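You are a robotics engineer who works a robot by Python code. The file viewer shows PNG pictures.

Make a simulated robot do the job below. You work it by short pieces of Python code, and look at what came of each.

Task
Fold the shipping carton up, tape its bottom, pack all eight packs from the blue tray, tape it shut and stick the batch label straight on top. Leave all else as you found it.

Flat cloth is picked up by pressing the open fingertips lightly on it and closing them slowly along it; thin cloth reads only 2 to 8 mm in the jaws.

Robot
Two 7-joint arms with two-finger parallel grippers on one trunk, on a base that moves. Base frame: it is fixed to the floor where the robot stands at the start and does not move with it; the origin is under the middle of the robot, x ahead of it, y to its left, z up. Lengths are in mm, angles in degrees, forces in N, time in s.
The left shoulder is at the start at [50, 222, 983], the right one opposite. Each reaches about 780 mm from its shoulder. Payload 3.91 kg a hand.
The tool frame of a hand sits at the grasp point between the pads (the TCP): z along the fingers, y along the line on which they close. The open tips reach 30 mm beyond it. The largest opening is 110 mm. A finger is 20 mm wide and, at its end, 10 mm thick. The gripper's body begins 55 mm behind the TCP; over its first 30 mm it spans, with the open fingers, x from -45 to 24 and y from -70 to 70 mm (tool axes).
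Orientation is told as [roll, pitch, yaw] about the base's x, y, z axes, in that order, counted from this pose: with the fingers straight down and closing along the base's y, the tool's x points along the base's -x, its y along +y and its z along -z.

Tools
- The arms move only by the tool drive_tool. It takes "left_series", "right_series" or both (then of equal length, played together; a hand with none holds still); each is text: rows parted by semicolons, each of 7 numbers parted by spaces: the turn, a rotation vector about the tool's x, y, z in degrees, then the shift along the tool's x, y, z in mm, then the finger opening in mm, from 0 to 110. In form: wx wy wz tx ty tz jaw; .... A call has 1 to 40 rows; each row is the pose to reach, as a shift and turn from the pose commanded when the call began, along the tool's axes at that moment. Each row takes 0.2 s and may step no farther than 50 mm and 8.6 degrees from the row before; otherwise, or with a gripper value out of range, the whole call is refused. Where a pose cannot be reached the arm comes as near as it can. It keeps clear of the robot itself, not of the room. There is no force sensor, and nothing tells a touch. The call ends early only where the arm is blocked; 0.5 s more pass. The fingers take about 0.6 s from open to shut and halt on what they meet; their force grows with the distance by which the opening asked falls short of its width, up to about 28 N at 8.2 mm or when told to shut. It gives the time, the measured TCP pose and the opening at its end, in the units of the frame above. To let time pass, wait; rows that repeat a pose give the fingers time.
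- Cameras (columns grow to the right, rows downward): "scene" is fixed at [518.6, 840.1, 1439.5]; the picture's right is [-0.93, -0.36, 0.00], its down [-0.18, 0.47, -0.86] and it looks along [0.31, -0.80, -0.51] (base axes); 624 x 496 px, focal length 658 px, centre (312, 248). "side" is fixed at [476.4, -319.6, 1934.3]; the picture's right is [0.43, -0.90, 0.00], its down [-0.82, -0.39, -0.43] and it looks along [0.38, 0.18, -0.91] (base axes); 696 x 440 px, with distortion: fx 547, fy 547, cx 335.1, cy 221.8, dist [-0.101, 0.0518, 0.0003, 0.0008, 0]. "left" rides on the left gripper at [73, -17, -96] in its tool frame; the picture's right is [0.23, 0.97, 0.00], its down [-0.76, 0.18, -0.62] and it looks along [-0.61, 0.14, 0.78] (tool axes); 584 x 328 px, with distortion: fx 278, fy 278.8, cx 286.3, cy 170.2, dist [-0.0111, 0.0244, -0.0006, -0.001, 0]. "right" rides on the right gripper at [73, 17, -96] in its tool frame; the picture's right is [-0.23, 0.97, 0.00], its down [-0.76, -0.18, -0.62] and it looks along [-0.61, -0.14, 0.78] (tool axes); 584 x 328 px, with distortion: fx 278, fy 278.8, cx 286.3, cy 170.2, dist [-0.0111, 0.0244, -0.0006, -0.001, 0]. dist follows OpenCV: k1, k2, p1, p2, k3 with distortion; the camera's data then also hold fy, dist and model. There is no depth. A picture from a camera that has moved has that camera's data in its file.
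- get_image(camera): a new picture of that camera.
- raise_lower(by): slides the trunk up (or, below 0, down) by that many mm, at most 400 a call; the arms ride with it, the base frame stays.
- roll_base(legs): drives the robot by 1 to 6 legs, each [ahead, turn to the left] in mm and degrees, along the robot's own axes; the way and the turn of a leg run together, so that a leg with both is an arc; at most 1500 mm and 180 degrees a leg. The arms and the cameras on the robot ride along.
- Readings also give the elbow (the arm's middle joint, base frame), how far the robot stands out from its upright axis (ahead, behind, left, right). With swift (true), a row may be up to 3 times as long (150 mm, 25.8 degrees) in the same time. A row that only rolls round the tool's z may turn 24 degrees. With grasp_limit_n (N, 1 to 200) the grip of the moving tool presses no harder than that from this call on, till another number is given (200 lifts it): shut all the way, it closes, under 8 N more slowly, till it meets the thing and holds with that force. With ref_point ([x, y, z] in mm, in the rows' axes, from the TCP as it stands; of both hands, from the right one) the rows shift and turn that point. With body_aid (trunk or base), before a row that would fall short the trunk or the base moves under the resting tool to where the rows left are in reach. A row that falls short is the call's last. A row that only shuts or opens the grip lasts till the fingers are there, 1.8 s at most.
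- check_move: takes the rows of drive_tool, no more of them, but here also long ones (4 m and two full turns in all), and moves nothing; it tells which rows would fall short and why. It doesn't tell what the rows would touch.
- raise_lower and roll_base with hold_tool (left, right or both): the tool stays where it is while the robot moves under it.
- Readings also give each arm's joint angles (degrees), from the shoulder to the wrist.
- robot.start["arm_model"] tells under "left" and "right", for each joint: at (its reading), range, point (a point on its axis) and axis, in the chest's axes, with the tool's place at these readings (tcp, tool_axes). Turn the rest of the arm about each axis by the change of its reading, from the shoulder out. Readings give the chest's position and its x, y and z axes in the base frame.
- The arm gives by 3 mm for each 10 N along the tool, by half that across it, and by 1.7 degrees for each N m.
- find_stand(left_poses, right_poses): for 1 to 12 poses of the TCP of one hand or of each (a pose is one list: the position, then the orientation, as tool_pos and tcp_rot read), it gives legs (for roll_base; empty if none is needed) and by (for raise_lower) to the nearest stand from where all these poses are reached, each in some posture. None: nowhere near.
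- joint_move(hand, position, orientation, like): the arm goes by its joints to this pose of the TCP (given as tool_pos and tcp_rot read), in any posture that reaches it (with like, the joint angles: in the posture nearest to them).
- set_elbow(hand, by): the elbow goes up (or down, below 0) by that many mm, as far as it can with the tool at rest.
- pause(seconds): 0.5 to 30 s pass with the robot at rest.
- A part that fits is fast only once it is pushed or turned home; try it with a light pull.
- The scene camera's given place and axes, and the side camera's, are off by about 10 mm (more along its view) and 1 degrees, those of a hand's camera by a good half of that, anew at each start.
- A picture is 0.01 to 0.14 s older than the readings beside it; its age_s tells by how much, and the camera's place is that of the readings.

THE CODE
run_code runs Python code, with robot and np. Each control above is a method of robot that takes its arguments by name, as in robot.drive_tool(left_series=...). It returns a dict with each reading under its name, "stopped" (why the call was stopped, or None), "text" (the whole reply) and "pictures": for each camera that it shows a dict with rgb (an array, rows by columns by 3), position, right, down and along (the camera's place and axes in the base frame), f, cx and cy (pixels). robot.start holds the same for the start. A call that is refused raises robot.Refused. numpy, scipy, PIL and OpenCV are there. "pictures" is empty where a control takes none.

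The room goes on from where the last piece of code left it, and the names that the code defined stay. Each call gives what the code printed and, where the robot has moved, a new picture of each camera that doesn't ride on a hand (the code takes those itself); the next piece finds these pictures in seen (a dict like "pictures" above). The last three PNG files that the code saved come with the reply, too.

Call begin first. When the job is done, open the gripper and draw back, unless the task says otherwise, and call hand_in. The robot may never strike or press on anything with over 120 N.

Request:
begin()

```text
The code runs in /workdir/runs/start0.
time: 0.0
left_tool_pos: [406.1, 176.9, 940.3]
left_tcp_rot: [-0.1, -0.1, -0.1]
left_width: 110.2
left_joint angles: [93.3, 41.5, -65.2, 105.0, 100.2, -115.2, 66.4]
left_elbow: [286.6, 405.9, 1003.6]
right_tool_pos: [324.9, -437.2, 981.2]
right_tcp_rot: [0.0, -0.1, 0.0]
right_width: 110.1
right_joint angles: [7.5, 110.1, 12.7, 102.9, 114.8, -104.4, 17.0]
right_elbow: [55.3, -501.5, 1092.0]
trunk travel left (down, up): [-225.0, 257.0]
robot x, y, heading: [2.9, -1.5, -0.1]
stands out: [451.0, 293.0, 476.0, 566.0]
chest position: [0.1, 0.6, 983.1]
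chest axes: [[1.0, 0.0, 0.0], [0.0, 1.0, 0.0], [0.0, 0.0, 1.0]]
at 0 s; pictures: scene, side
```

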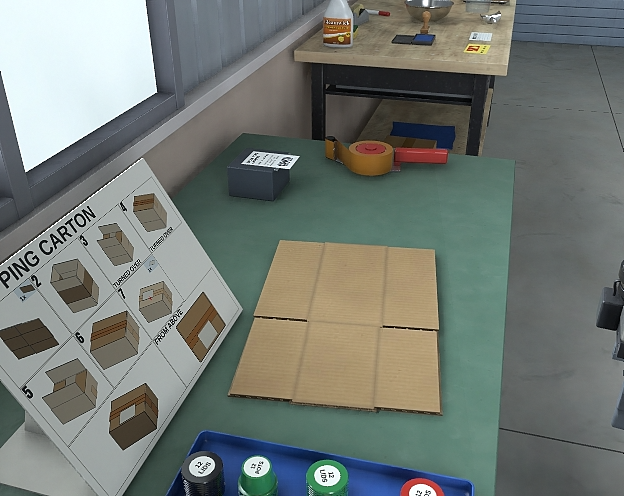

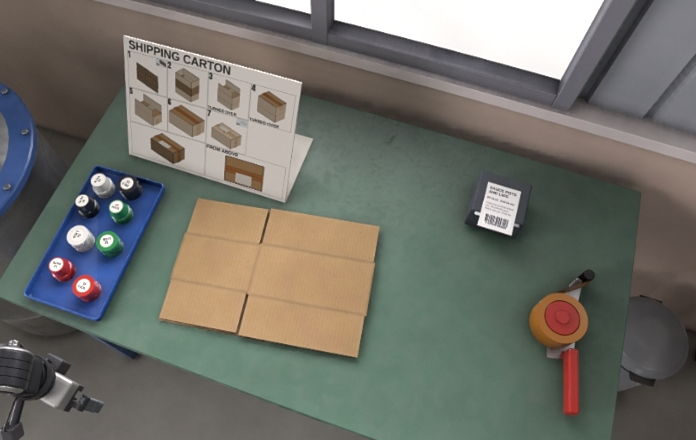

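```python
import pprint
s=robot.start
for k,v in s.items():
    if k!='pictures': print(k, ':', v)
for k,v in s['pictures'].items():
    print(k,{a:(b if a!='rgb' else b.shape) for a,b in v.items()})
from PIL import Image
import cv2
def save(img,name,scale=1,crop=None):
    if isinstance(img,dict): img=img['rgb']
    im=Image.fromarray(np.asarray(img).astype(np.uint8))
    if crop: im=im.crop(crop)
    if scale!=1: im=im.resize((int(im.width*scale),int(im.height*scale)),Image.LANCZOS)
    im.save(name)
save(s['pictures']['scene'],'a.png',4,(0,150,250,496))
save(s['pictures']['side'],'b.png',5,(110,25,320,210))
save(s['pictures']['side'],'c.png',4,(440,150,660,430))
```

```text
stopped : None
text : time: 0.0
left_tool_pos: [406.1, 176.9, 940.3]
left_tcp_rot: [-0.1, -0.1, -0.1]
left_width: 110.2
left_joint angles: [93.3, 41.5, -65.2, 105.0, 100.2, -115.2, 66.4]
left_elbow: [286.6, 405.9, 1003.6]
right_tool_pos: [324.9, -437.2, 981.2]
right_tcp_rot: [0.0, -0.1, 0.0]
right_width: 110.1
right_joint angles: [7.5, 110.1, 12.7, 102.9, 114.8, -104.4, 17.0]
right_elbow: [55.3, -501.5, 1092.0]
trunk travel left (down, up): [-225.0, 257.0]
robot x, y, heading: [2.9, -1.5, -0.1]
stands out: [451.0, 293.0, 476.0, 566.0]
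chest position: [0.1, 0.6, 983.1]
chest axes: [[1.0, 0.0, 0.0], [0.0, 1.0, 0.0], [0.0, 0.0, 1.0]]
time : 0.0
left_tool_pos : [406.1, 176.9, 940.3]
left_tcp_rot : [-0.1, -0.1, -0.1]
left_width : 110.2
left_joint angles : [93.3, 41.5, -65.2, 105.0, 100.2, -115.2, 66.4]
left_elbow : [286.6, 405.9, 1003.6]
right_tool_pos : [324.9, -437.2, 981.2]
right_tcp_rot : [0.0, -0.1, 0.0]
right_width : 110.1
right_joint angles : [7.5, 110.1, 12.7, 102.9, 114.8, -104.4, 17.0]
right_elbow : [55.3, -501.5, 1092.0]
trunk travel left (down, up) : [-225.0, 257.0]
robot x, y, heading : [2.9, -1.5, -0.1]
stands out : [451.0, 293.0, 476.0, 566.0]
chest position : [0.1, 0.6, 983.1]
chest axes : [[1.0, 0.0, 0.0], [0.0, 1.0, 0.0], [0.0, 0.0, 1.0]]
arm_model : {'left': {'at': [93.32, 41.51, -65.16, 105.0, 100.16, -115.17, 66.38], 'range': [[-66.0, 170.0], [-23.0, 147.0], [-147.0, 147.0], [2.0, 144.0], [-164.0, 164.0], [-115.0, 115.0], [-172.0, 172.0]], 'point': [[50.0, 157.8, 0.0], [50.0, 222.2, 0.0], [116.7, 281.4, 3.9], [284.0, 405.9, 22.0], [334.9, 338.8, 64.6], [406.0, 176.7, 148.3], [406.0, 176.6, 93.3]], 'axis': [[0.0, -1.0, 0.0], [-0.058, 0.0, 0.9983], [-0.7476, -0.6627, -0.0434], [0.3305, -0.3146, -0.8898], [-0.363, 0.828, -0.4275], [-0.9159, -0.4015, 0.0], [-0.001, 0.0022, 1.0]], 'slides': [False, False, False, False, False, False, False], 'tcp': [406.2, 176.3, -41.7], 'tool_axes': [[-1.0, -0.0009, -0.001], [-0.0009, 1.0, -0.0022], [0.001, -0.0022, -1.0]]}, 'right': {'at': [7.48, 110.09, 12.75, 102.91, 114.77, -104.36, 17.02], 'range': [[-66.0, 170.0], [-23.0, 147.0], [-147.0, 147.0], [2.0, 144.0], [-164.0, 164.0], [-115.0, 115.0], [-172.0, 172.0]], 'point': [[50.0, -157.8, 0.0], [50.0, -222.2, 0.0], [46.0, -306.1, 30.4], [55.5, -500.2, 108.0], [144.2, -492.1, 139.0], [325.6, -436.5, 187.5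], [325.6, -436.5, 132.5]], 'axis': [[0.0, -1.0, 0.0], [-0.9915, 0.0, -0.1302], [-0.0447, -0.9392, 0.3405], [-0.338, 0.335, 0.8795], [0.9263, 0.2836, 0.248], [0.2927, -0.9562, 0.0003], [0.0001, -0.0003, -1.0]], 'slides': [False, False, False, False, False, False, False], 'tcp': [325.6, -436.6, -2.5], 'tool_axes': [[-1.0, 0.0, -0.0001], [0.0, 1.0, -0.0003], [0.0001, -0.0003, -1.0]]}}
scene {'position': array([ 518.6,  840.1, 1439.5]), 'right': array([-0.9311, -0.3647,  0.    ]), 'down': array([-0.1844,  0.4709, -0.8627]), 'along': array([ 0.3146, -0.8033, -0.5057]), 'f': 658.1, 'cx': 312.0, 'cy': 248.0, 'age_s': 0.04, 'rgb': (496, 624, 3)}
right {'position': array([ 252.9, -420.5, 1076.8]), 'right': array([0.2265, 0.974 , 0.0014]), 'down': array([ 0.7617, -0.1781,  0.6229]), 'along': array([ 0.607 , -0.1401, -0.7823]), 'f': 278.0, 'cx': 286.3, 'cy': 170.2, 'fy': 278.8, 'dist': array([-0.0111,  0.0244, -0.0006, -0.001 ,  0.    ]), 'model': 'radial', 'age_s': 0.046, 'rgb': (328, 584, 3)}
left {'position': array([ 333. ,  159.8, 1036.4]), 'right': array([-0.2268,  0.9739, -0.0012]), 'down': array([0.7613, 0.178 , 0.6235]), 'along': array([ 0.6075,  0.1406, -0.7818]), 'f': 278.0, 'cx': 286.3, 'cy': 170.2, 'fy': 278.8, 'dist': array([-0.0111,  0.0244, -0.0006, -0.001 ,  0.    ]), 'model': 'radial', 'age_s': 0.056, 'rgb': (328, 584, 3)}
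side {'position': array([ 476.4, -319.6, 1934.3]), 'right': array([ 0.4266, -0.9045,  0.    ]), 'down': array([-0.8187, -0.3861, -0.4251]), 'along': array([ 0.3845,  0.1813, -0.9051]), 'f': 547.0, 'cx': 335.1, 'cy': 221.8, 'fy': 547.0, 'dist': array([-0.101 ,  0.0518,  0.0003,  0.0008,  0.    ]), 'model': 'radial', 'age_s': 0.044, 'rgb': (440, 696, 3)}
at 0 s; pictures: a.png, b.png, c.png
```

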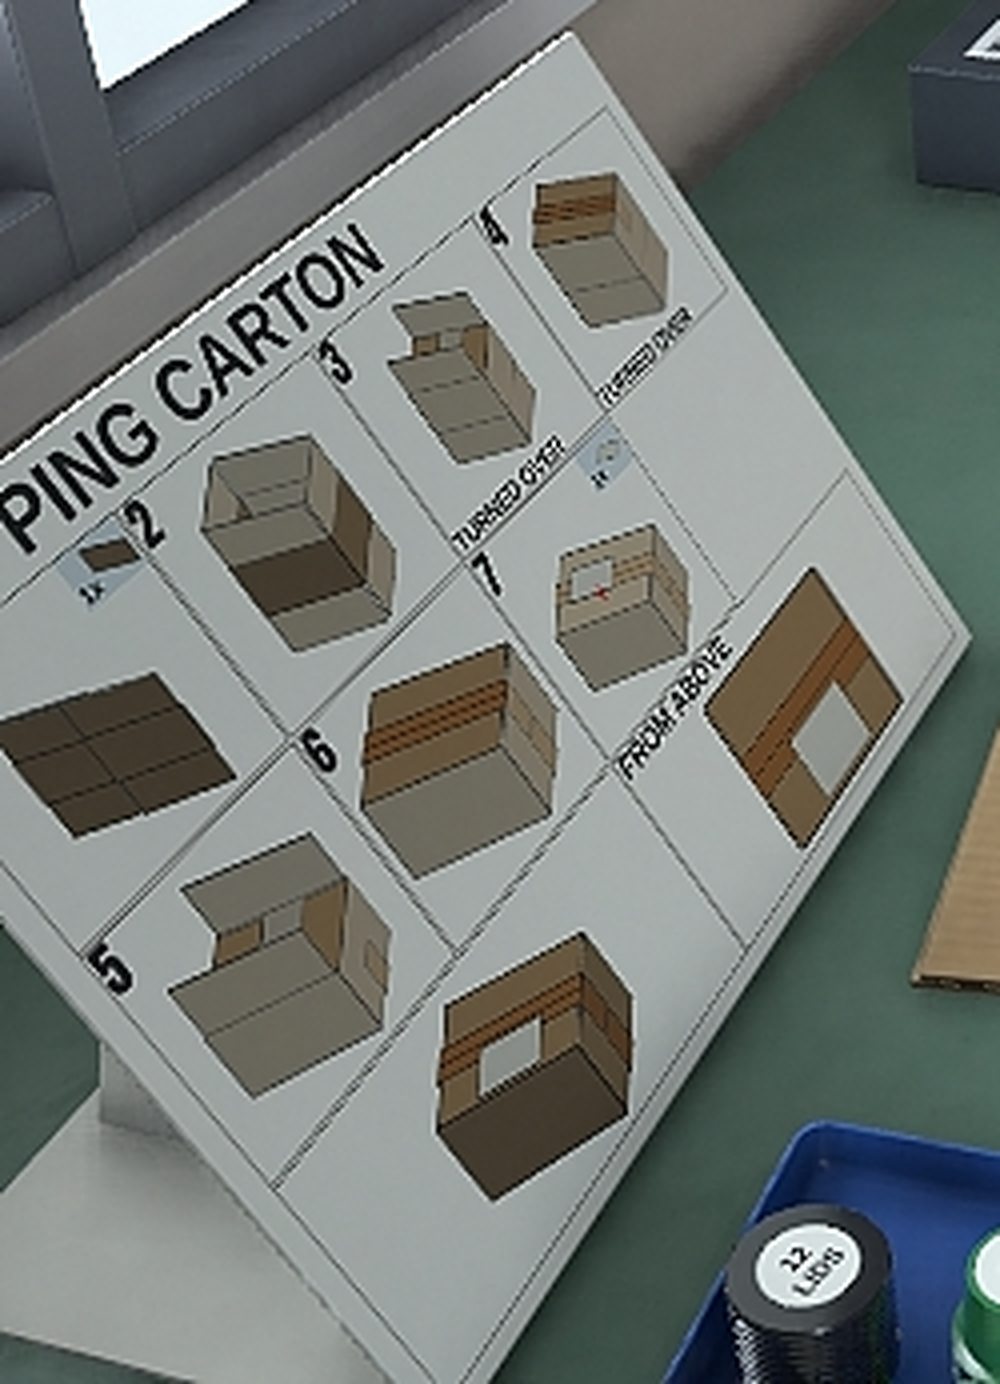

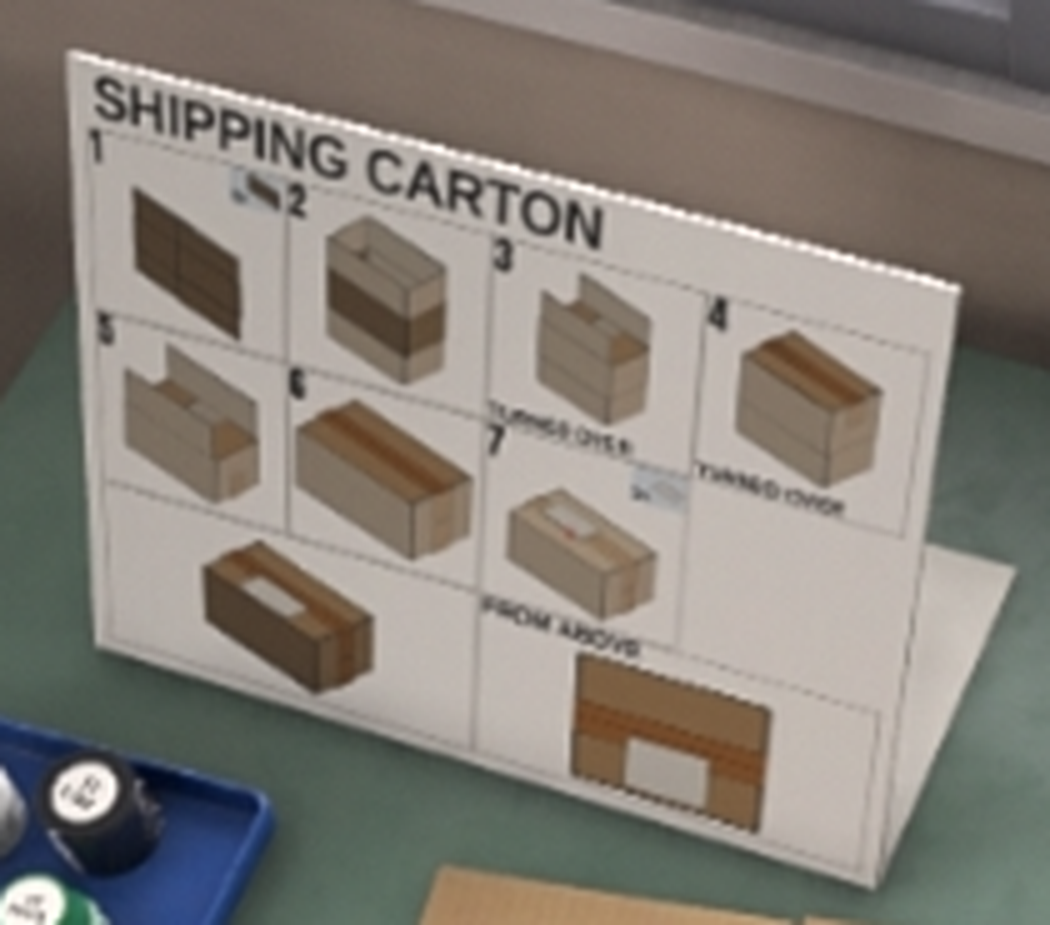

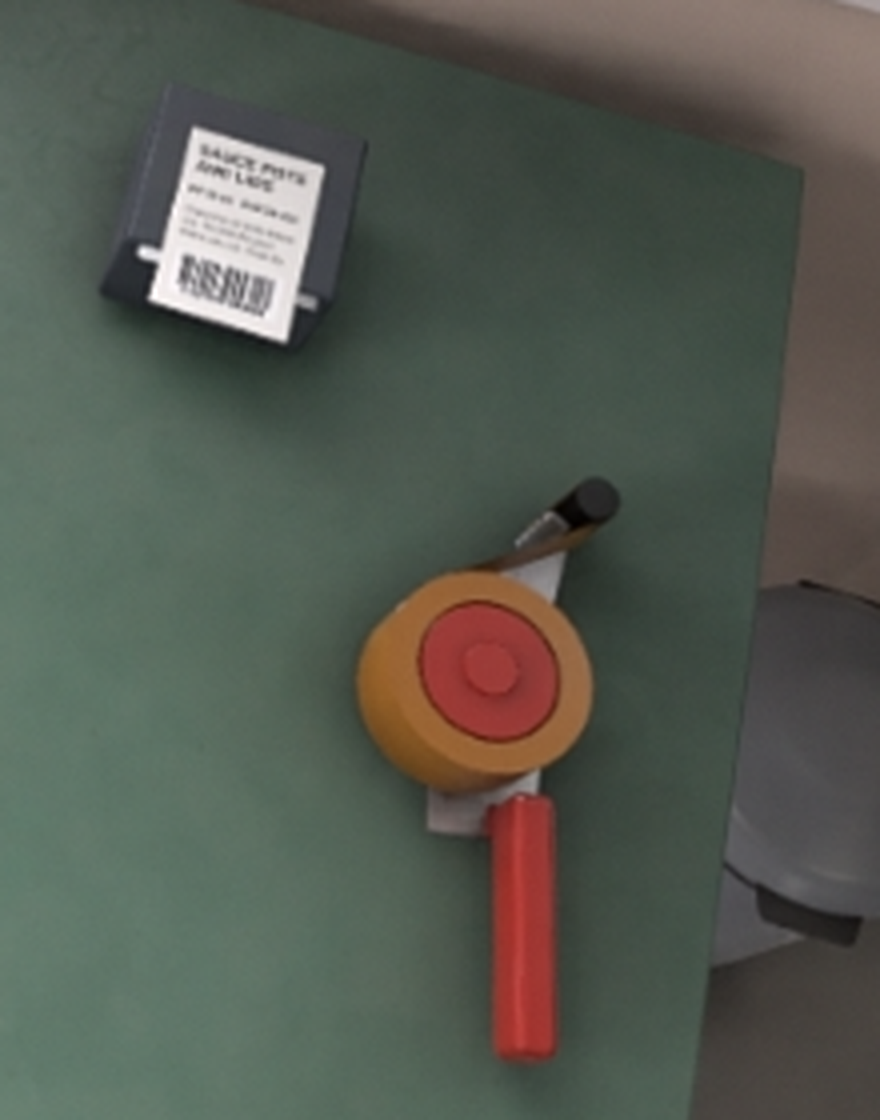

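```python
from scipy.spatial.transform import Rotation as Rot
np.set_printoptions(precision=1,suppress=True,linewidth=150)
def K_of(p):
    return np.array([[p['f'],0,p['cx']],[0,p.get('fy',p['f']),p['cy']],[0,0,1.0]]), np.array(p.get('dist',np.zeros(5)),float)
def ray(p,u,v):
    K,d=K_of(p)
    n=cv2.undistortPoints(np.array([[[u,v]]],float),K,d)[0,0]
    r=n[0]*np.array(p['right'])+n[1]*np.array(p['down'])+np.array(p['along'])
    return np.array(p['position'],float), r/np.linalg.norm(r)
def onz(p,u,v,z):
    o,r=ray(p,u,v); return o+r*(z-o[2])/r[2]
def onplane(p,u,v,pt,n):
    o,r=ray(p,u,v); n=np.array(n,float); return o+r*(np.dot(np.array(pt)-o,n))/np.dot(r,n)
def tri(*obs):
    A=np.zeros((3,3));b=np.zeros(3);rs=[]
    for p,u,v in obs:
        o,r=ray(p,u,v);M=np.eye(3)-np.outer(r,r);A+=M;b+=M@o;rs.append((o,M))
    x=np.linalg.solve(A,b)
    return x,[round(float(np.linalg.norm(M@(x-o))),1) for o,M in rs]
def proj(p,X):
    X=np.atleast_2d(np.array(X,float))-np.array(p['position'])
    c=np.stack([X@np.array(p['right']),X@np.array(p['down']),X@np.array(p['along'])],1)
    K,d=K_of(p)
    return cv2.projectPoints(c,np.zeros(3),np.zeros(3),K,d)[0][:,0,:]
S0=s['pictures']['scene'];D0=s['pictures']['side']
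pairs={'carton near-left':((442,414),(160,319)),'carton far-left':((229,395),(198,199)),'carton far-right':((280,240),(380,226)),'carton near-right':((435,250),(358,356)),
'table far right':((243,133),(640,193)),'hub':((371,147),(563,317)),'handle end':((447,156),(571,413)),'label':((270,160),(499,207))}
for k,(a,b) in pairs.items(): print(k,*tri((S0,*a),(D0,*b)))
save(s['pictures']['left'],'a.png',2);save(s['pictures']['right'],'b.png',2)
save(S0,'c.png',5,(220,120,460,210))
```

```text
carton near-left [593.4 155.2 784.6] [1.4, 1.4]
carton far-left [881.1 231.6 787.3] [2.2, 2.2]
carton far-right [ 991.9 -189.6  795.8] [2.2, 2.2]
carton near-right [ 699.6 -265.6  794. ] [3.1, 3.1]
table far right [1347.7 -731.3  783.8] [5.4, 5.4]
hub [ 940.6 -621.9  840.1] [4.6, 4.6]
handle end [ 767.3 -698.7  812.8] [5.3, 5.3]
label [1117.2 -418.1  858.5] [3.8, 3.8]
at 0 s; pictures: a.png, b.png, c.png
```

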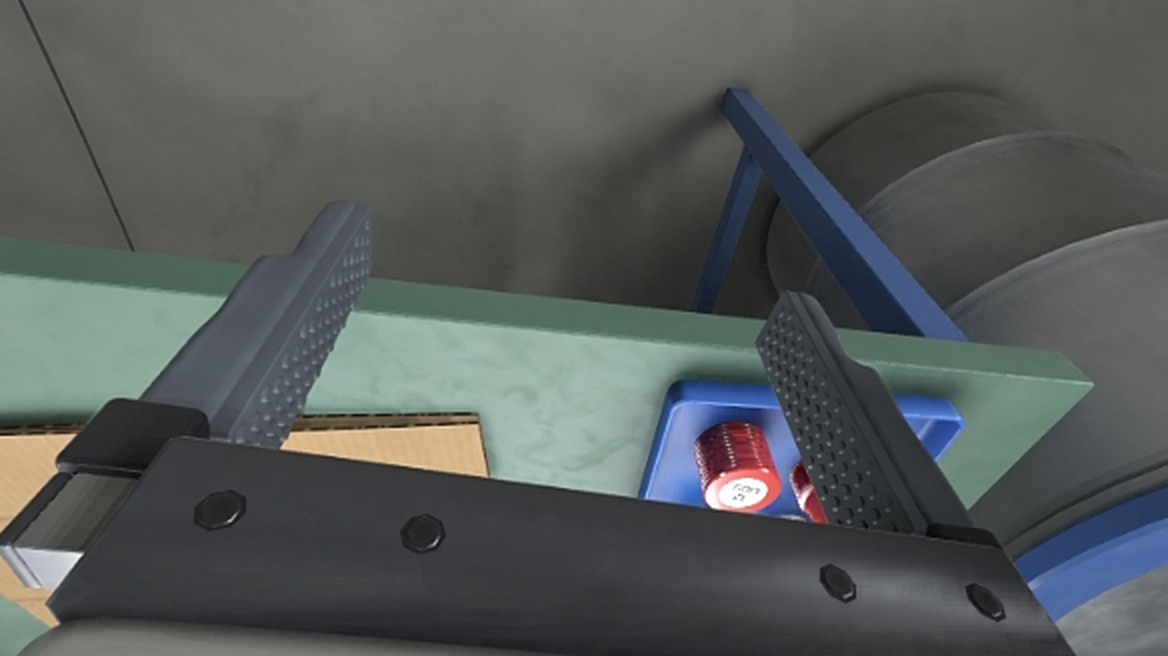

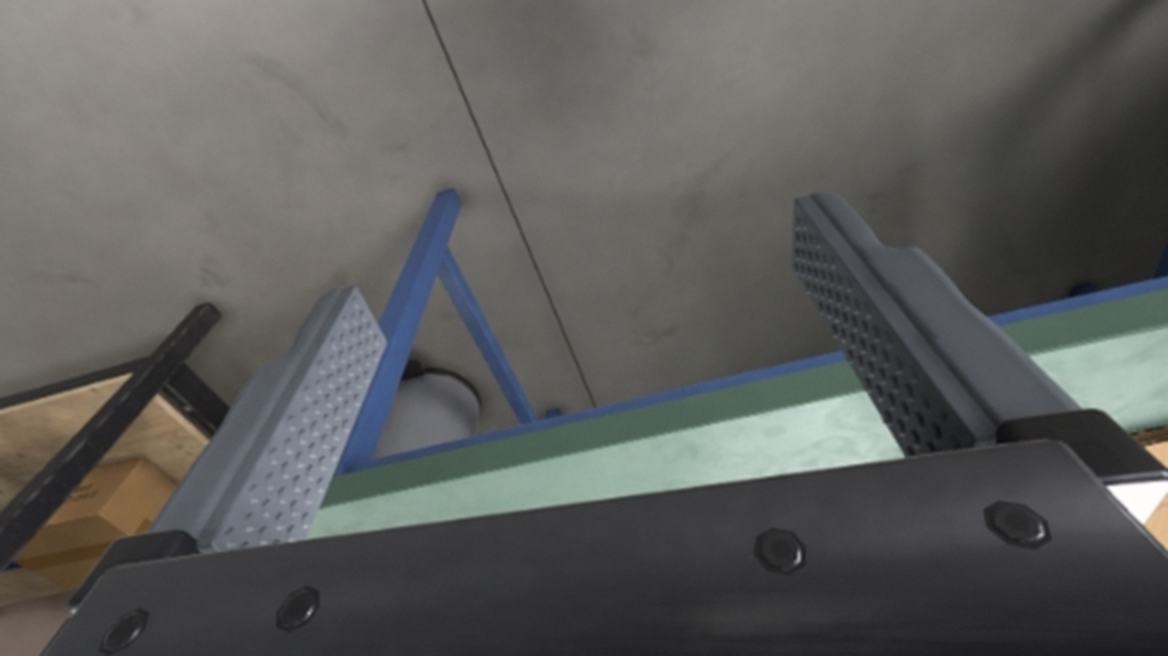

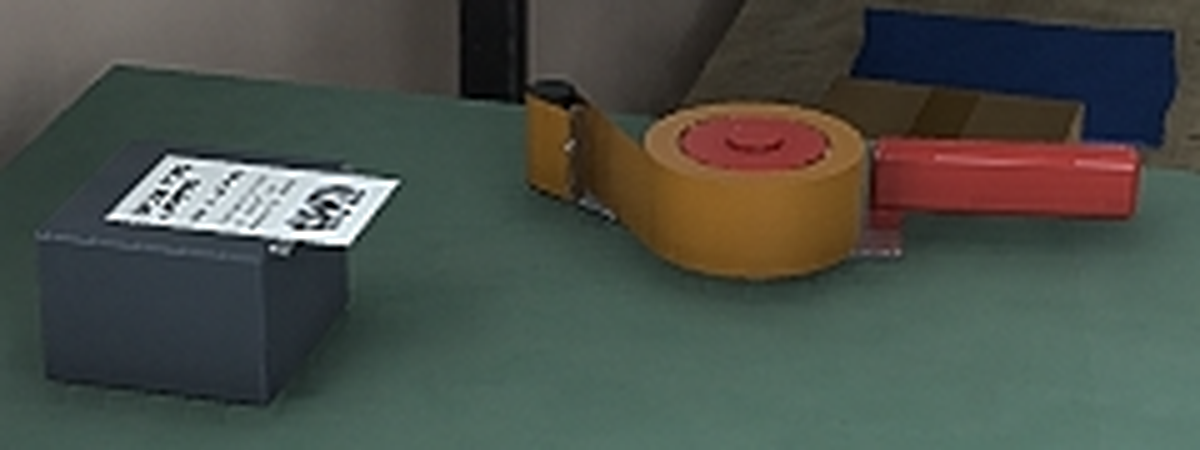

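```python
for uv in [(0,298),(200,378),(350,432),(613,435),(640,193),(305,93),(125,88)]:
    print(uv,onz(D0,*uv,782))
for uv in [(497,490),(515,160),(243,133)]:
    print(uv,onz(S0,*uv,782))
L0=s['pictures']['left'];R0=s['pictures']['right']
print(tri((L0,546,191),(D0,0,298)))
print(tri((L0,239,212),(D0,160,319),(S0,442,414)))
def rect(p,origin,ex,ey,w,h,res=1.0):
    # image: columns along ex, rows along ey
    uu,vv=np.meshgrid(np.arange(int(w/res))*res,np.arange(int(h/res))*res)
    X=np.array(origin,float)+uu[...,None]*np.array(ex)+vv[...,None]*np.array(ey)
    Xf=X.reshape(-1,3)-np.array(p['position'])
    c=np.stack([Xf@np.array(p['right']),Xf@np.array(p['down']),Xf@np.array(p['along'])],1)
    K,d=K_of(p); x=c[:,0]/c[:,2];y=c[:,1]/c[:,2];r2=x*x+y*y
    k=1+d[0]*r2+d[1]*r2*r2
    xd=x*k+2*d[2]*x*y+d[3]*(r2+2*x*x);yd=y*k+d[2]*(r2+2*y*y)+2*d[3]*x*y
    mu=(K[0,0]*xd+K[0,2]);mv=(K[1,1]*yd+K[1,2]);mu[c[:,2]<=0]=-100
    return cv2.remap(np.asarray(p['rgb']).astype(np.uint8),mu.reshape(uu.shape).astype(np.float32),mv.reshape(uu.shape).astype(np.float32),cv2.INTER_CUBIC)
save(rect(D0,[1450,700,782],[0,-1,0],[-1,0,0],1600,1150,1.3),'a.png')
```

```text
(0, 298) [471.3 514.9 782. ]
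(200, 378) [521.8  12.3 782. ]
(350, 432) [ 559.5 -313.2  782. ]
(613, 435) [ 774.6 -800.6  782. ]
(640, 193) [1355.7 -731.9  782. ]
(305, 93) [1271.2  142.9  782. ]
(125, 88) [1084.5  592.6  782. ]
(497, 490) [506.7 254.7 782. ]
(515, 160) [ 606.3 -808.6  782. ]
(243, 133) [1341.9 -729.5  782. ]
(array([473.5, 494.5, 806.2]), [3.2, 3.2])
(array([594.9, 157.8, 791.4]), [6.5, 6.1, 3.1])
at 0 s; pictures: a.png
```

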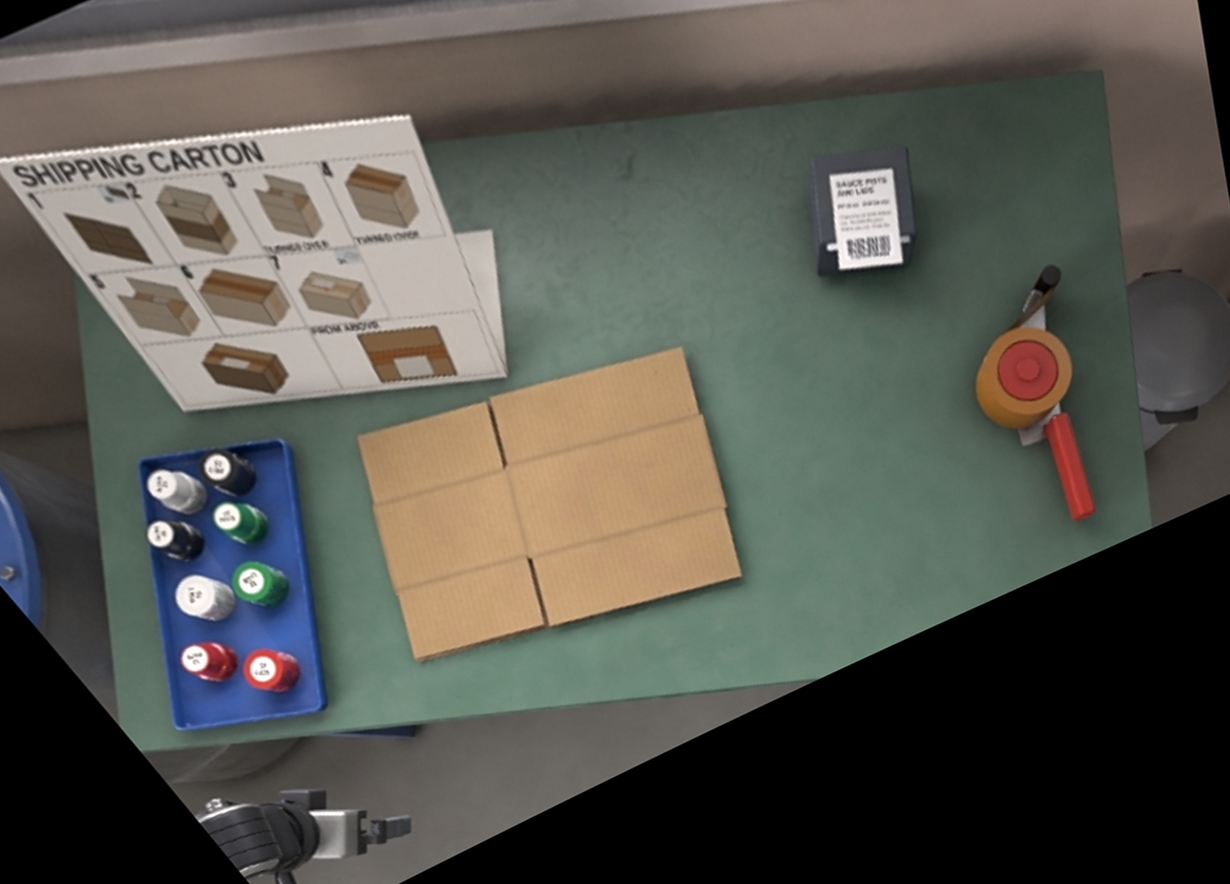

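```python
import json
lib = r'''
import numpy as np, cv2, time
from PIL import Image
from scipy.spatial.transform import Rotation as Rot
TH=6.0
RW=Rot.from_euler('z',TH,degrees=True).as_matrix()   # W axes in base
def b2w(p): return RW.T@np.array(p,float)
def w2b(p): return RW@np.array(p,float)
RZ0=np.diag([-1.,1,-1])
def rpy2R(r): return Rot.from_euler('xyz',r,degrees=True).as_matrix()@RZ0
def R2rpy(R): return Rot.from_matrix(R@RZ0).as_euler('xyz',degrees=True)
def rot(ax,deg):
    if isinstance(ax,str): ax={'x':[1,0,0],'y':[0,1,0],'z':[0,0,1]}[ax]
    ax=np.array(ax,float); return Rot.from_rotvec(ax/np.linalg.norm(ax)*np.radians(deg)).as_matrix()
def unit(v): v=np.array(v,float); return v/np.linalg.norm(v)
def Rzx(z,x):
    z=unit(z); x=np.array(x,float); x=unit(x-z*(x@z)); return np.stack([x,np.cross(z,x),z],1)
def Rzy(z,y):
    z=unit(z); y=np.array(y,float); y=unit(y-z*(y@z)); return np.stack([np.cross(y,z),y,z],1)
def camW(p):
    q=dict(p)
    for k in ('position','right','down','along'): q[k]=b2w(p[k])
    return q
def ang(Ra,Rb): return np.degrees(Rot.from_matrix(Ra.T@Rb).magnitude())
'''
open('lib0.py','w').write(lib); exec(lib)
ST={'r':s}
CMD={}
JAW={'left':110.,'right':110.}
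def meas(h,r=None):
    r=r or ST['r']
    return b2w(r[h+'_tool_pos']), RW.T@rpy2R(r[h+'_tcp_rot'])
def sync(h=None):
    for k in ([h] if h else ['left','right']): CMD[k]=meas(k)
sync()
def status():
    r=ST['r']
    for h in ('left','right'):
        p,R=meas(h)
        print(h,'p',p,'z',np.round(R[:,2],2).tolist(),'x',np.round(R[:,0],2).tolist(),'w',r[h+'_width'],'err',p-CMD[h][0],round(ang(R,CMD[h][1]),1),'q',r[h+'_joint angles'],'elb',b2w(r[h+'_elbow']))
    b=r['robot x, y, heading']
    print('t',r['time'],'base',b2w([b[0],b[1],0])[:2],round(b[2]-TH,1),'chest z',r['chest position'][2],'stopped',r['stopped'])
status()
for uv in [(0,298),(200,378),(350,432),(613,435),(640,193),(305,93),(125,88)]:
    print(uv,b2w(onz(D0,*uv,782)))
for k,(a,b) in pairs.items(): print(k,b2w(tri((S0,*a),(D0,*b))[0]))
r=robot.check_move(left_series='0 0 0 0 0 -100 110')
print(r)
```

```text
left p [422.4 133.5 940.3] z [0.0, -0.0, -1.0] x [-0.99, 0.11, -0.0] w 110.2 err [0. 0. 0.] 0.0 q [93.3, 41.5, -65.2, 105.0, 100.2, -115.2, 66.4] elb [ 327.5  373.7 1003.6]
right p [ 277.4 -468.8  981.2] z [0.0, -0.0, -1.0] x [-0.99, 0.1, -0.0] w 110.1 err [0. 0. 0.] 0.0 q [7.5, 110.1, 12.7, 102.9, 114.8, -104.4, 17.0] elb [   2.6 -504.5 1092. ]
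t 0.0 base [ 2.7 -1.8] -6.1 chest z 983.1 stopped None
(0, 298) [522.5 462.8 782. ]
(200, 378) [520.3 -42.3 782. ]
(350, 432) [ 523.7 -369.9  782. ]
(613, 435) [ 686.7 -877.2  782. ]
(640, 193) [1271.8 -869.6  782. ]
(305, 93) [1279.2    9.3  782. ]
(125, 88) [1140.5  476.   782. ]
carton near-left [606.3  92.3 784.6]
carton far-left [900.4 138.2 787.3]
carton far-right [ 966.7 -292.3  795.8]
carton near-right [ 668.  -337.3  794. ]
table far right [1263.9 -868.1  783.8]
hub [ 870.4 -716.8  840.1]
handle end [ 690.1 -775.1  812.8]
label [1067.3 -532.6  858.5]
{'stopped': None, 'text': 'every row is in reach', 'every row is in reach': '', 'pictures': {}}
at 0 s; pictures: scene, side
```

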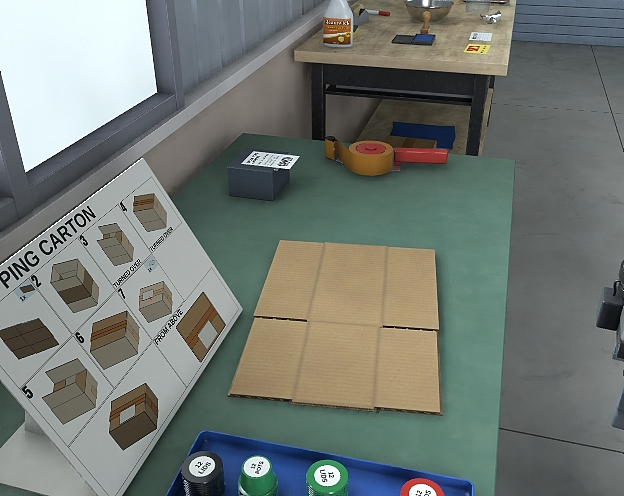

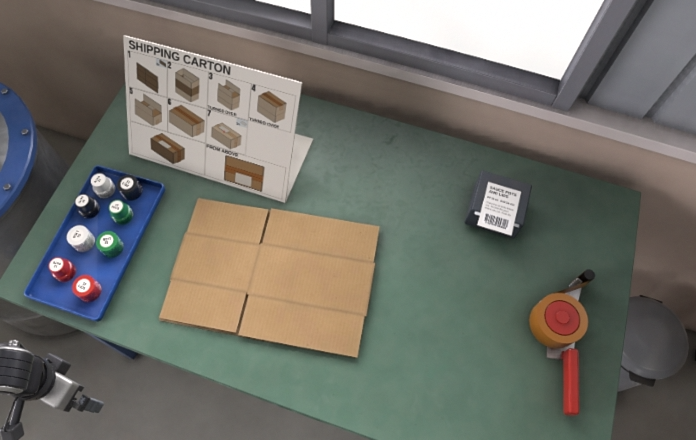

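```python
lib = r'''
AM=robot.start['arm_model']
def _rod(a,t):
    K=np.array([[0,-a[2],a[1]],[a[2],0,-a[0]],[-a[1],a[0],0]]); return np.eye(3)+np.sin(t)*K+(1-np.cos(t))*K@K
_M={h:dict(at=np.array(AM[h]['at']),ax=np.array([unit(a) for a in AM[h]['axis']]),pt=np.array(AM[h]['point'],float),rg=np.array(AM[h]['range']),tcp=np.array(AM[h]['tcp']),R=np.array(AM[h]['tool_axes']).T) for h in AM}
def fk(h,q):
    m=_M[h];R=np.eye(3);t=np.zeros(3);P=[];A=[]
    for i in range(7):
        P.append(R@m['pt'][i]+t);A.append(R@m['ax'][i])
        Ri=_rod(m['ax'][i],np.radians(q[i]-m['at'][i]));ti=m['pt'][i]-Ri@m['pt'][i]
        t=R@ti+t;R=R@Ri
    return R@m['tcp']+t,R@m['R'],np.array(P),np.array(A)
def chest(r=None):
    r=r or ST['r']; return b2w(r['chest position']), RW.T@np.array(r['chest axes']).T
def mkchest(x,y,hd,z): return np.array([x,y,z],float),rot('z',hd)
def ik(h,p,R,q0,ch=None,it=60,center=0.0):
    cp,cR=ch or chest(); p=cR.T@(np.array(p,float)-cp);R=cR.T@R;m=_M[h];q=np.array(q0,float)
    lo=m['rg'][:,0]+1;hi=m['rg'][:,1]-1
    for k in range(it):
        x,Rx,P,A=fk(h,q)
        e=np.r_[p-x,200*Rot.from_matrix(R@Rx.T).as_rotvec()]
        if np.linalg.norm(e)<0.3 and (center==0 or k>25): break
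        J=np.vstack([np.cross(A,x-P).T,200*A.T])
        free=np.ones(7,bool)
        for _ in range(3):
            Jf=J*free; Ji=Jf.T@np.linalg.inv(Jf@Jf.T+100*np.eye(6)); dq=Ji@e
            if center:
                g=-((q-(lo+hi)/2)/((hi-lo)/2))**5*center; dq=dq+(np.eye(7)-Ji@Jf)@(g*free)
            dq=np.degrees(dq)
            bad=((q<=lo)&(dq<0))|((q>=hi)&(dq>0))
            if not (bad&free).any(): break
            free&=~bad
        mx=np.abs(dq).max()
        if mx>15: dq*=15/mx
        q=np.clip(q+dq,lo,hi)
    x,Rx,P,A=fk(h,q)
    e=np.r_[p-x,200*Rot.from_matrix(R@Rx.T).as_rotvec()]
    return q,np.linalg.norm(e),cp+cR@P[3]
def margin(h,q):
    rg=_M[h]['rg'];return float(np.min(np.minimum(q-rg[:,0],rg[:,1]-q)))
def iks(h,p,R,ch=None,n=24,seed=0):
    rng=np.random.default_rng(seed);rg=_M[h]['rg'];out=[]
    for i in range(n):
        q0=rng.uniform(rg[:,0]*0.8+rg[:,1]*0.2,rg[:,0]*0.2+rg[:,1]*0.8)
        q,e,el=ik(h,p,R,q0,ch,center=0.1)
        if e<3 and all(np.abs(q-o[0]).max()>25 for o in out): out.append((q,margin(h,q),el))
    return sorted(out,key=lambda o:-o[1])
def curq(h): return np.array(ST['r'][h+'_joint angles'])
def _interp(a,b,n):
    (p0,R0,j0),(p1,R1,j1)=a,b
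    rv=Rot.from_matrix(R0.T@R1).as_rotvec()
    return [(p0+(p1-p0)*k/n,R0@Rot.from_rotvec(rv*k/n).as_matrix(),j0+(j1-j0)*k/n) for k in range(1,n+1)]
def _norm(h,wps):
    cur=(CMD[h][0],CMD[h][1],JAW[h]);out=[cur]
    for w in wps:
        w=list(w)+[None]*(3-len(w))
        cur=(cur[0] if w[0] is None else np.array(w[0],float),cur[1] if w[1] is None else np.array(w[1]),cur[2] if w[2] is None else float(w[2]));out.append(cur)
    return out
def plan(L=None,Rr=None,v=30,w=7):
    W={h:_norm(h,x) for h,x in (('left',L),('right',Rr)) if x}
    n=max(len(x) for x in W.values())
    for h in W: W[h]+= [W[h][-1]]*(n-len(W[h]))
    out={h:[] for h in W}
    for i in range(n-1):
        k=max(1,*[int(np.ceil(max(np.linalg.norm(W[h][i+1][0]-W[h][i][0])/v,ang(W[h][i][1],W[h][i+1][1])/w)-1e-6)) for h in W])
        for h in W: out[h]+=_interp(W[h][i],W[h][i+1],k)
    return out
def rows(h,poses):
    p0,R0=CMD[h];s=[]
    for p,R,j in poses:
        rv=np.degrees(Rot.from_matrix(R0.T@R).as_rotvec());t=R0.T@(p-p0)
        s.append(' '.join('%.3f'%x for x in [*rv,*t,min(110,max(0,j))]))
    return '; '.join(s)
def simulate(h,poses,q=None,ch=None):
    q=curq(h) if q is None else q;worst=0;mm=999
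    for i,(p,R,*_) in enumerate(poses):
        q,e,el=ik(h,p,R,q,ch);worst=max(worst,e);mm=min(mm,margin(h,q))
    return round(worst,1),round(mm,1),q,el
class Stop(Exception): pass
def chk(L=None,Rr=None,v=45,w=8):
    P=plan(L,Rr,v,w)
    n=len(next(iter(P.values())))
    idx=list(range(n)) if n<=40 else sorted(set(np.linspace(0,n-1,40).round().astype(int)))
    r=robot.check_move(**{h+'_series':rows(h,[P[h][i] for i in idx]) for h in P})
    return r['text']
def mv(L=None,Rr=None,v=30,w=7,check=True,**kw):
    P=plan(L,Rr,v,w);n=len(next(iter(P.values())))
    if check:
        t=chk(L,Rr)
        if 'every row is in reach' not in t: raise Stop('CHECK: '+t)
    for i in range(0,n,40):
        r=robot.drive_tool(**{h+'_series':rows(h,P[h][i:i+40]) for h in P},**kw);ST['r']=r
        for h in P:
            p,R,j=P[h][i:i+40][-1];CMD[h]=(p,R);JAW[h]=j
        if r['stopped'] or 'short' in r['text']:
            print(r['text']);sync();raise Stop(str(r['stopped']))
    return r
def mh(h,*wps,**kw): return mv(**{'L' if h=='left' else 'Rr':list(wps)},**kw)
def ml(*wps,**kw): return mh('left',*wps,**kw)
def mr(*wps,**kw): return mh('right',*wps,**kw)
def rel(h,d,**kw): return mh(h,(CMD[h][0]+np.array(d,float),),**kw)
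def grip(h,j,**kw):
    p,R=CMD[h];r=robot.drive_tool(**{h+'_series':rows(h,[(p,R,j)]*2)},**kw);ST['r']=r;JAW[h]=j
    if r['stopped']: print(r['text'])
    return r[h+'_width']
def _carry(r0,r1,hold):
    c0,R0=chest(r0);c1,R1=chest(r1);D=R1@R0.T
    for h in CMD:
        if hold not in (h,'both'): CMD[h]=meas(h)
def lift(by,**kw):
    r0=ST['r'];r=robot.raise_lower(by=by,**kw);ST['r']=r;_carry(r0,r,kw.get('hold_tool'))
    if r['stopped']: print(r['text'])
def roll(legs,**kw):
    r0=ST['r'];r=robot.roll_base(legs=legs,**kw);ST['r']=r;_carry(r0,r,kw.get('hold_tool'))
    if r['stopped']: print(r['text'])
def base():
    b=ST['r']['robot x, y, heading'];p=b2w([b[0],b[1],0]);return np.array([p[0],p[1],b[2]-TH])
def jm(h,p,R,like=None):
    kw={} if like is None else {'like':[float(x) for x in like]}
    r=robot.joint_move(hand=h,position=[float(x) for x in w2b(p)],orientation=[float(x) for x in R2rpy(RW@R)],**kw);ST['r']=r
    if r['stopped']: print(r['text']);sync(h);raise Stop('jm')
    CMD[h]=(np.array(p,float),R)
def elbow(h,by):
    r=robot.set_elbow(hand=h,by=by);ST['r']=r
    if r['stopped']: print(r['text'])
def wait(t):
    ST['r']=robot.pause(seconds=t)
def pic(c):
    r=robot.get_image(camera=c);return camW(r['pictures'][c])
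CAM={'left':dict(p=np.array([73,-17,-96.]),along=unit([-0.607,0.14,0.782])),'right':dict(p=np.array([73,17,-96.]),along=unit([-0.607,-0.14,0.782]))}
'''
open('lib1.py','w').write(lib); exec(lib)
for h in ('left','right'):
    x,Rx,P,A=fk(h,curq(h));cp,cR=chest();print(cp+cR@x,meas(h)[0],cp+cR@P[3])
lift(200)
status()
print(ST['r']['text'])
```

```text
[422.4 133.5 941.1] [422.4 133.5 940.3] [ 325.1  374.5 1005. ]
[ 278.1 -467.7  980.5] [ 277.4 -468.8  981.2] [   3.  -502.7 1091.1]
left p [ 423.3  133.7 1139.4] z [-0.0, -0.0, -1.0] x [-0.99, 0.1, 0.0] w 110.2 err [0. 0. 0.] 0.0 q [92.9, 41.5, -64.9, 105.1, 99.9, -115.2, 66.4] elb [ 324.6  374.6 1204.4]
right p [ 278.  -467.2 1178.8] z [0.0, -0.0, -1.0] x [-0.99, 0.1, -0.0] w 110.1 err [0. 0. 0.] 0.0 q [7.8, 109.8, 12.5, 103.1, 114.6, -104.3, 17.1] elb [   2.4 -503.4 1290.3]
t 3.0 base [ 2.7 -1.8] -6.1 chest z 1183.2 stopped None
time: 3.0
left_tool_pos: [407.0, 177.2, 1139.4]
left_tcp_rot: [-0.1, 0.0, 0.0]
left_width: 110.2
left_joint angles: [92.9, 41.5, -64.9, 105.1, 99.9, -115.2, 66.4]
left_elbow: [283.7, 406.5, 1204.4]
right_tool_pos: [325.3, -435.6, 1178.8]
right_tcp_rot: [0.0, -0.1, 0.0]
right_width: 110.1
right_joint angles: [7.8, 109.8, 12.5, 103.1, 114.6, -104.3, 17.1]
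right_elbow: [55.0, -500.4, 1290.3]
trunk travel left (down, up): [-425.0, 57.0]
robot x, y, heading: [2.9, -1.5, -0.1]
stands out: [451.0, 293.0, 476.0, 567.0]
chest position: [0.3, 0.2, 1183.2]
chest axes: [[1.0, 0.0, -0.0001], [0.0, 1.0, 0.0], [0.0001, 0.0, 1.0]]
at 3 s; pictures: scene, side
```

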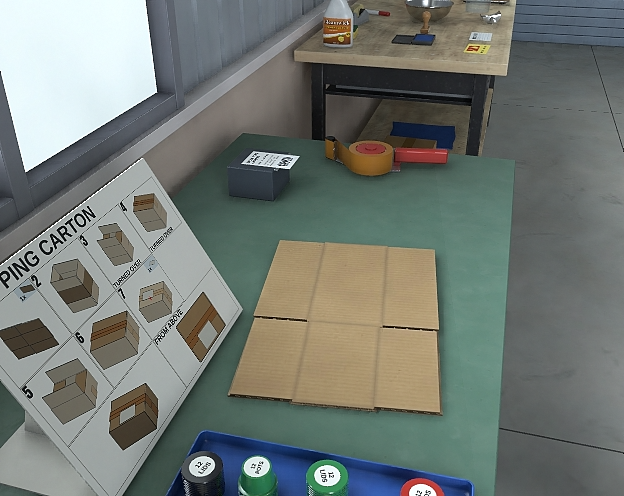

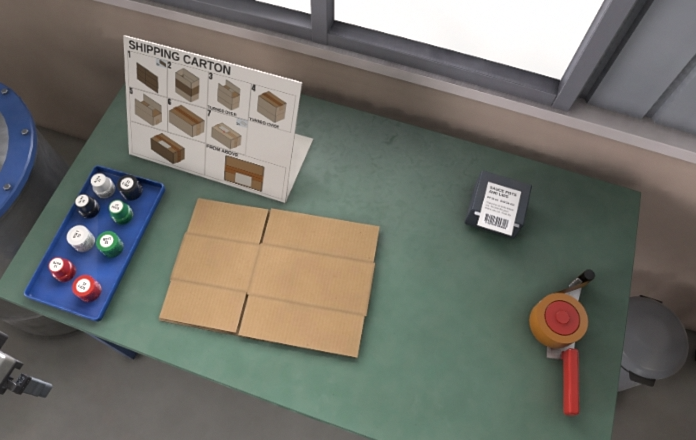

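```python
def goto(x,y,hd=0,back=False,**kw):
    b=base();d=np.array([x,y])-b[:2];dist=np.linalg.norm(d);a=np.degrees(np.arctan2(d[1],d[0]))
    if back: a+=180;dist=-dist
    wr=lambda t:(t+180)%360-180
    roll([[0,wr(a-b[2])],[dist,0],[0,wr(hd-a)]],**kw)
goto(200,-130,0)
status()
print(ST['r']['stands out'])
Bd=[tri((S0,143,158),(D0,302,82))[0],tri((S0,243,309),(D0,285,202))[0]]
print([b2w(x) for x in Bd], b2w(onz(D0,129,154,782)))
```

```text
left p [ 599.5   52.7 1140.6] z [0.0, -0.0, -1.0] x [-1.0, -0.0, -0.0] w 110.2 err [0. 0. 0.] 0.0 q [92.9, 41.6, -64.8, 105.2, 100.0, -115.3, 66.4] elb [ 477.7  280.6 1205.6]
right p [ 518.3 -561.2 1180.5] z [0.0, -0.0, -1.0] x [-1.0, -0.0, 0.0] w 110.1 err [0. 0. 0.] 0.0 q [7.7, 110.0, 12.6, 103.0, 114.7, -104.5, 17.0] elb [ 248.3 -624.6 1291.6]
t 7.8 base [ 191.3 -127.8] 0.2 chest z 1183.7 stopped None
[451.0, 293.0, 476.0, 567.0]
[array([1108.2,  -62.3, 1046.8]), array([957.2, -62. , 788.9])] [958.3 362.1 782. ]
at 8 s; pictures: scene, side
```

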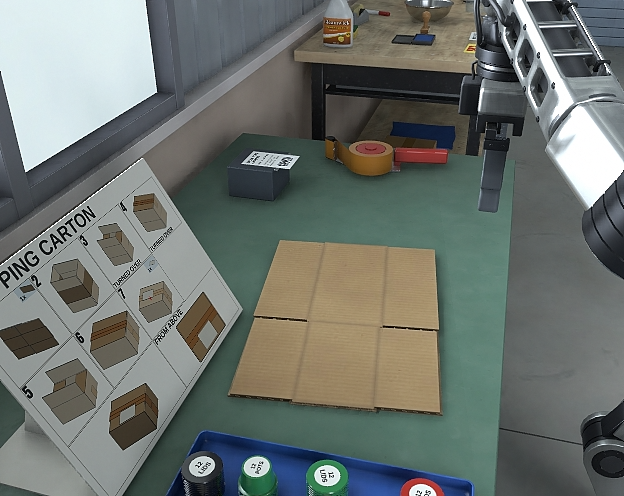

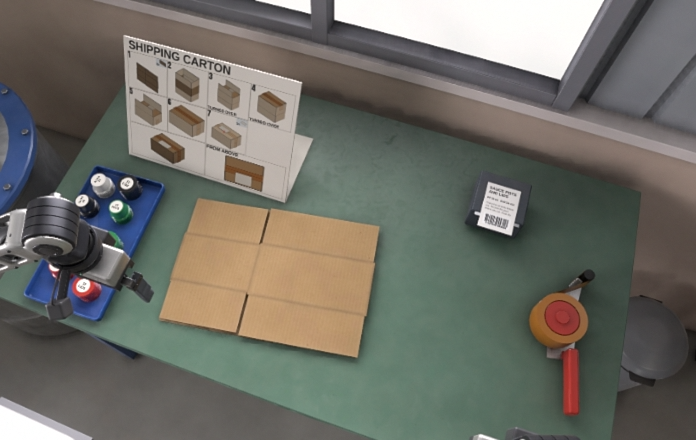

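```python
def Rd(pitch=0,yaw=0,spin=0):
    # fingers down, tilted forward by pitch (toward +x), then yawed about vertical; spin about tool z
    return rot('z',yaw)@rot('y',-pitch)@RZ0@rot('z',spin)
bo=np.array([1108,362,1047.]);bex=np.array([0,-1.,0]);bey=unit([957-1108,0,786-1047])
ims=[]
ml(([760,120,1080],Rd(30,10)))
p=pic('left');ims.append(p);save(p,'a.png',2)
ml(([830,80,930],Rd(35,0)))
p=pic('left');ims.append(p);save(p,'b.png',2)
save(rect(p,bo,bex,bey,424,302,0.35),'c.png')
status()
```

```text
left p [829.4  78.8 929.2] z [0.57, 0.0, -0.82] x [-0.82, -0.0, -0.57] w 110.2 err [-0.6 -1.2 -0.8] 0.3 q [76.3, 34.8, -86.4, 75.5, 54.1, -58.3, 49.9] elb [ 492.5  253.3 1124.2]
right p [ 518.7 -560.9 1180.4] z [0.0, -0.0, -1.0] x [-1.0, -0.0, 0.0] w 110.1 err [ 0.4  0.4 -0.1] 0.0 q [7.7, 110.1, 12.6, 102.9, 114.8, -104.4, 17.0] elb [ 248.3 -624.6 1291.6]
t 11.2 base [ 191.3 -127.8] 0.2 chest z 1183.5 stopped None
at 11 s; pictures: scene, side, a.png, b.png, c.png
```

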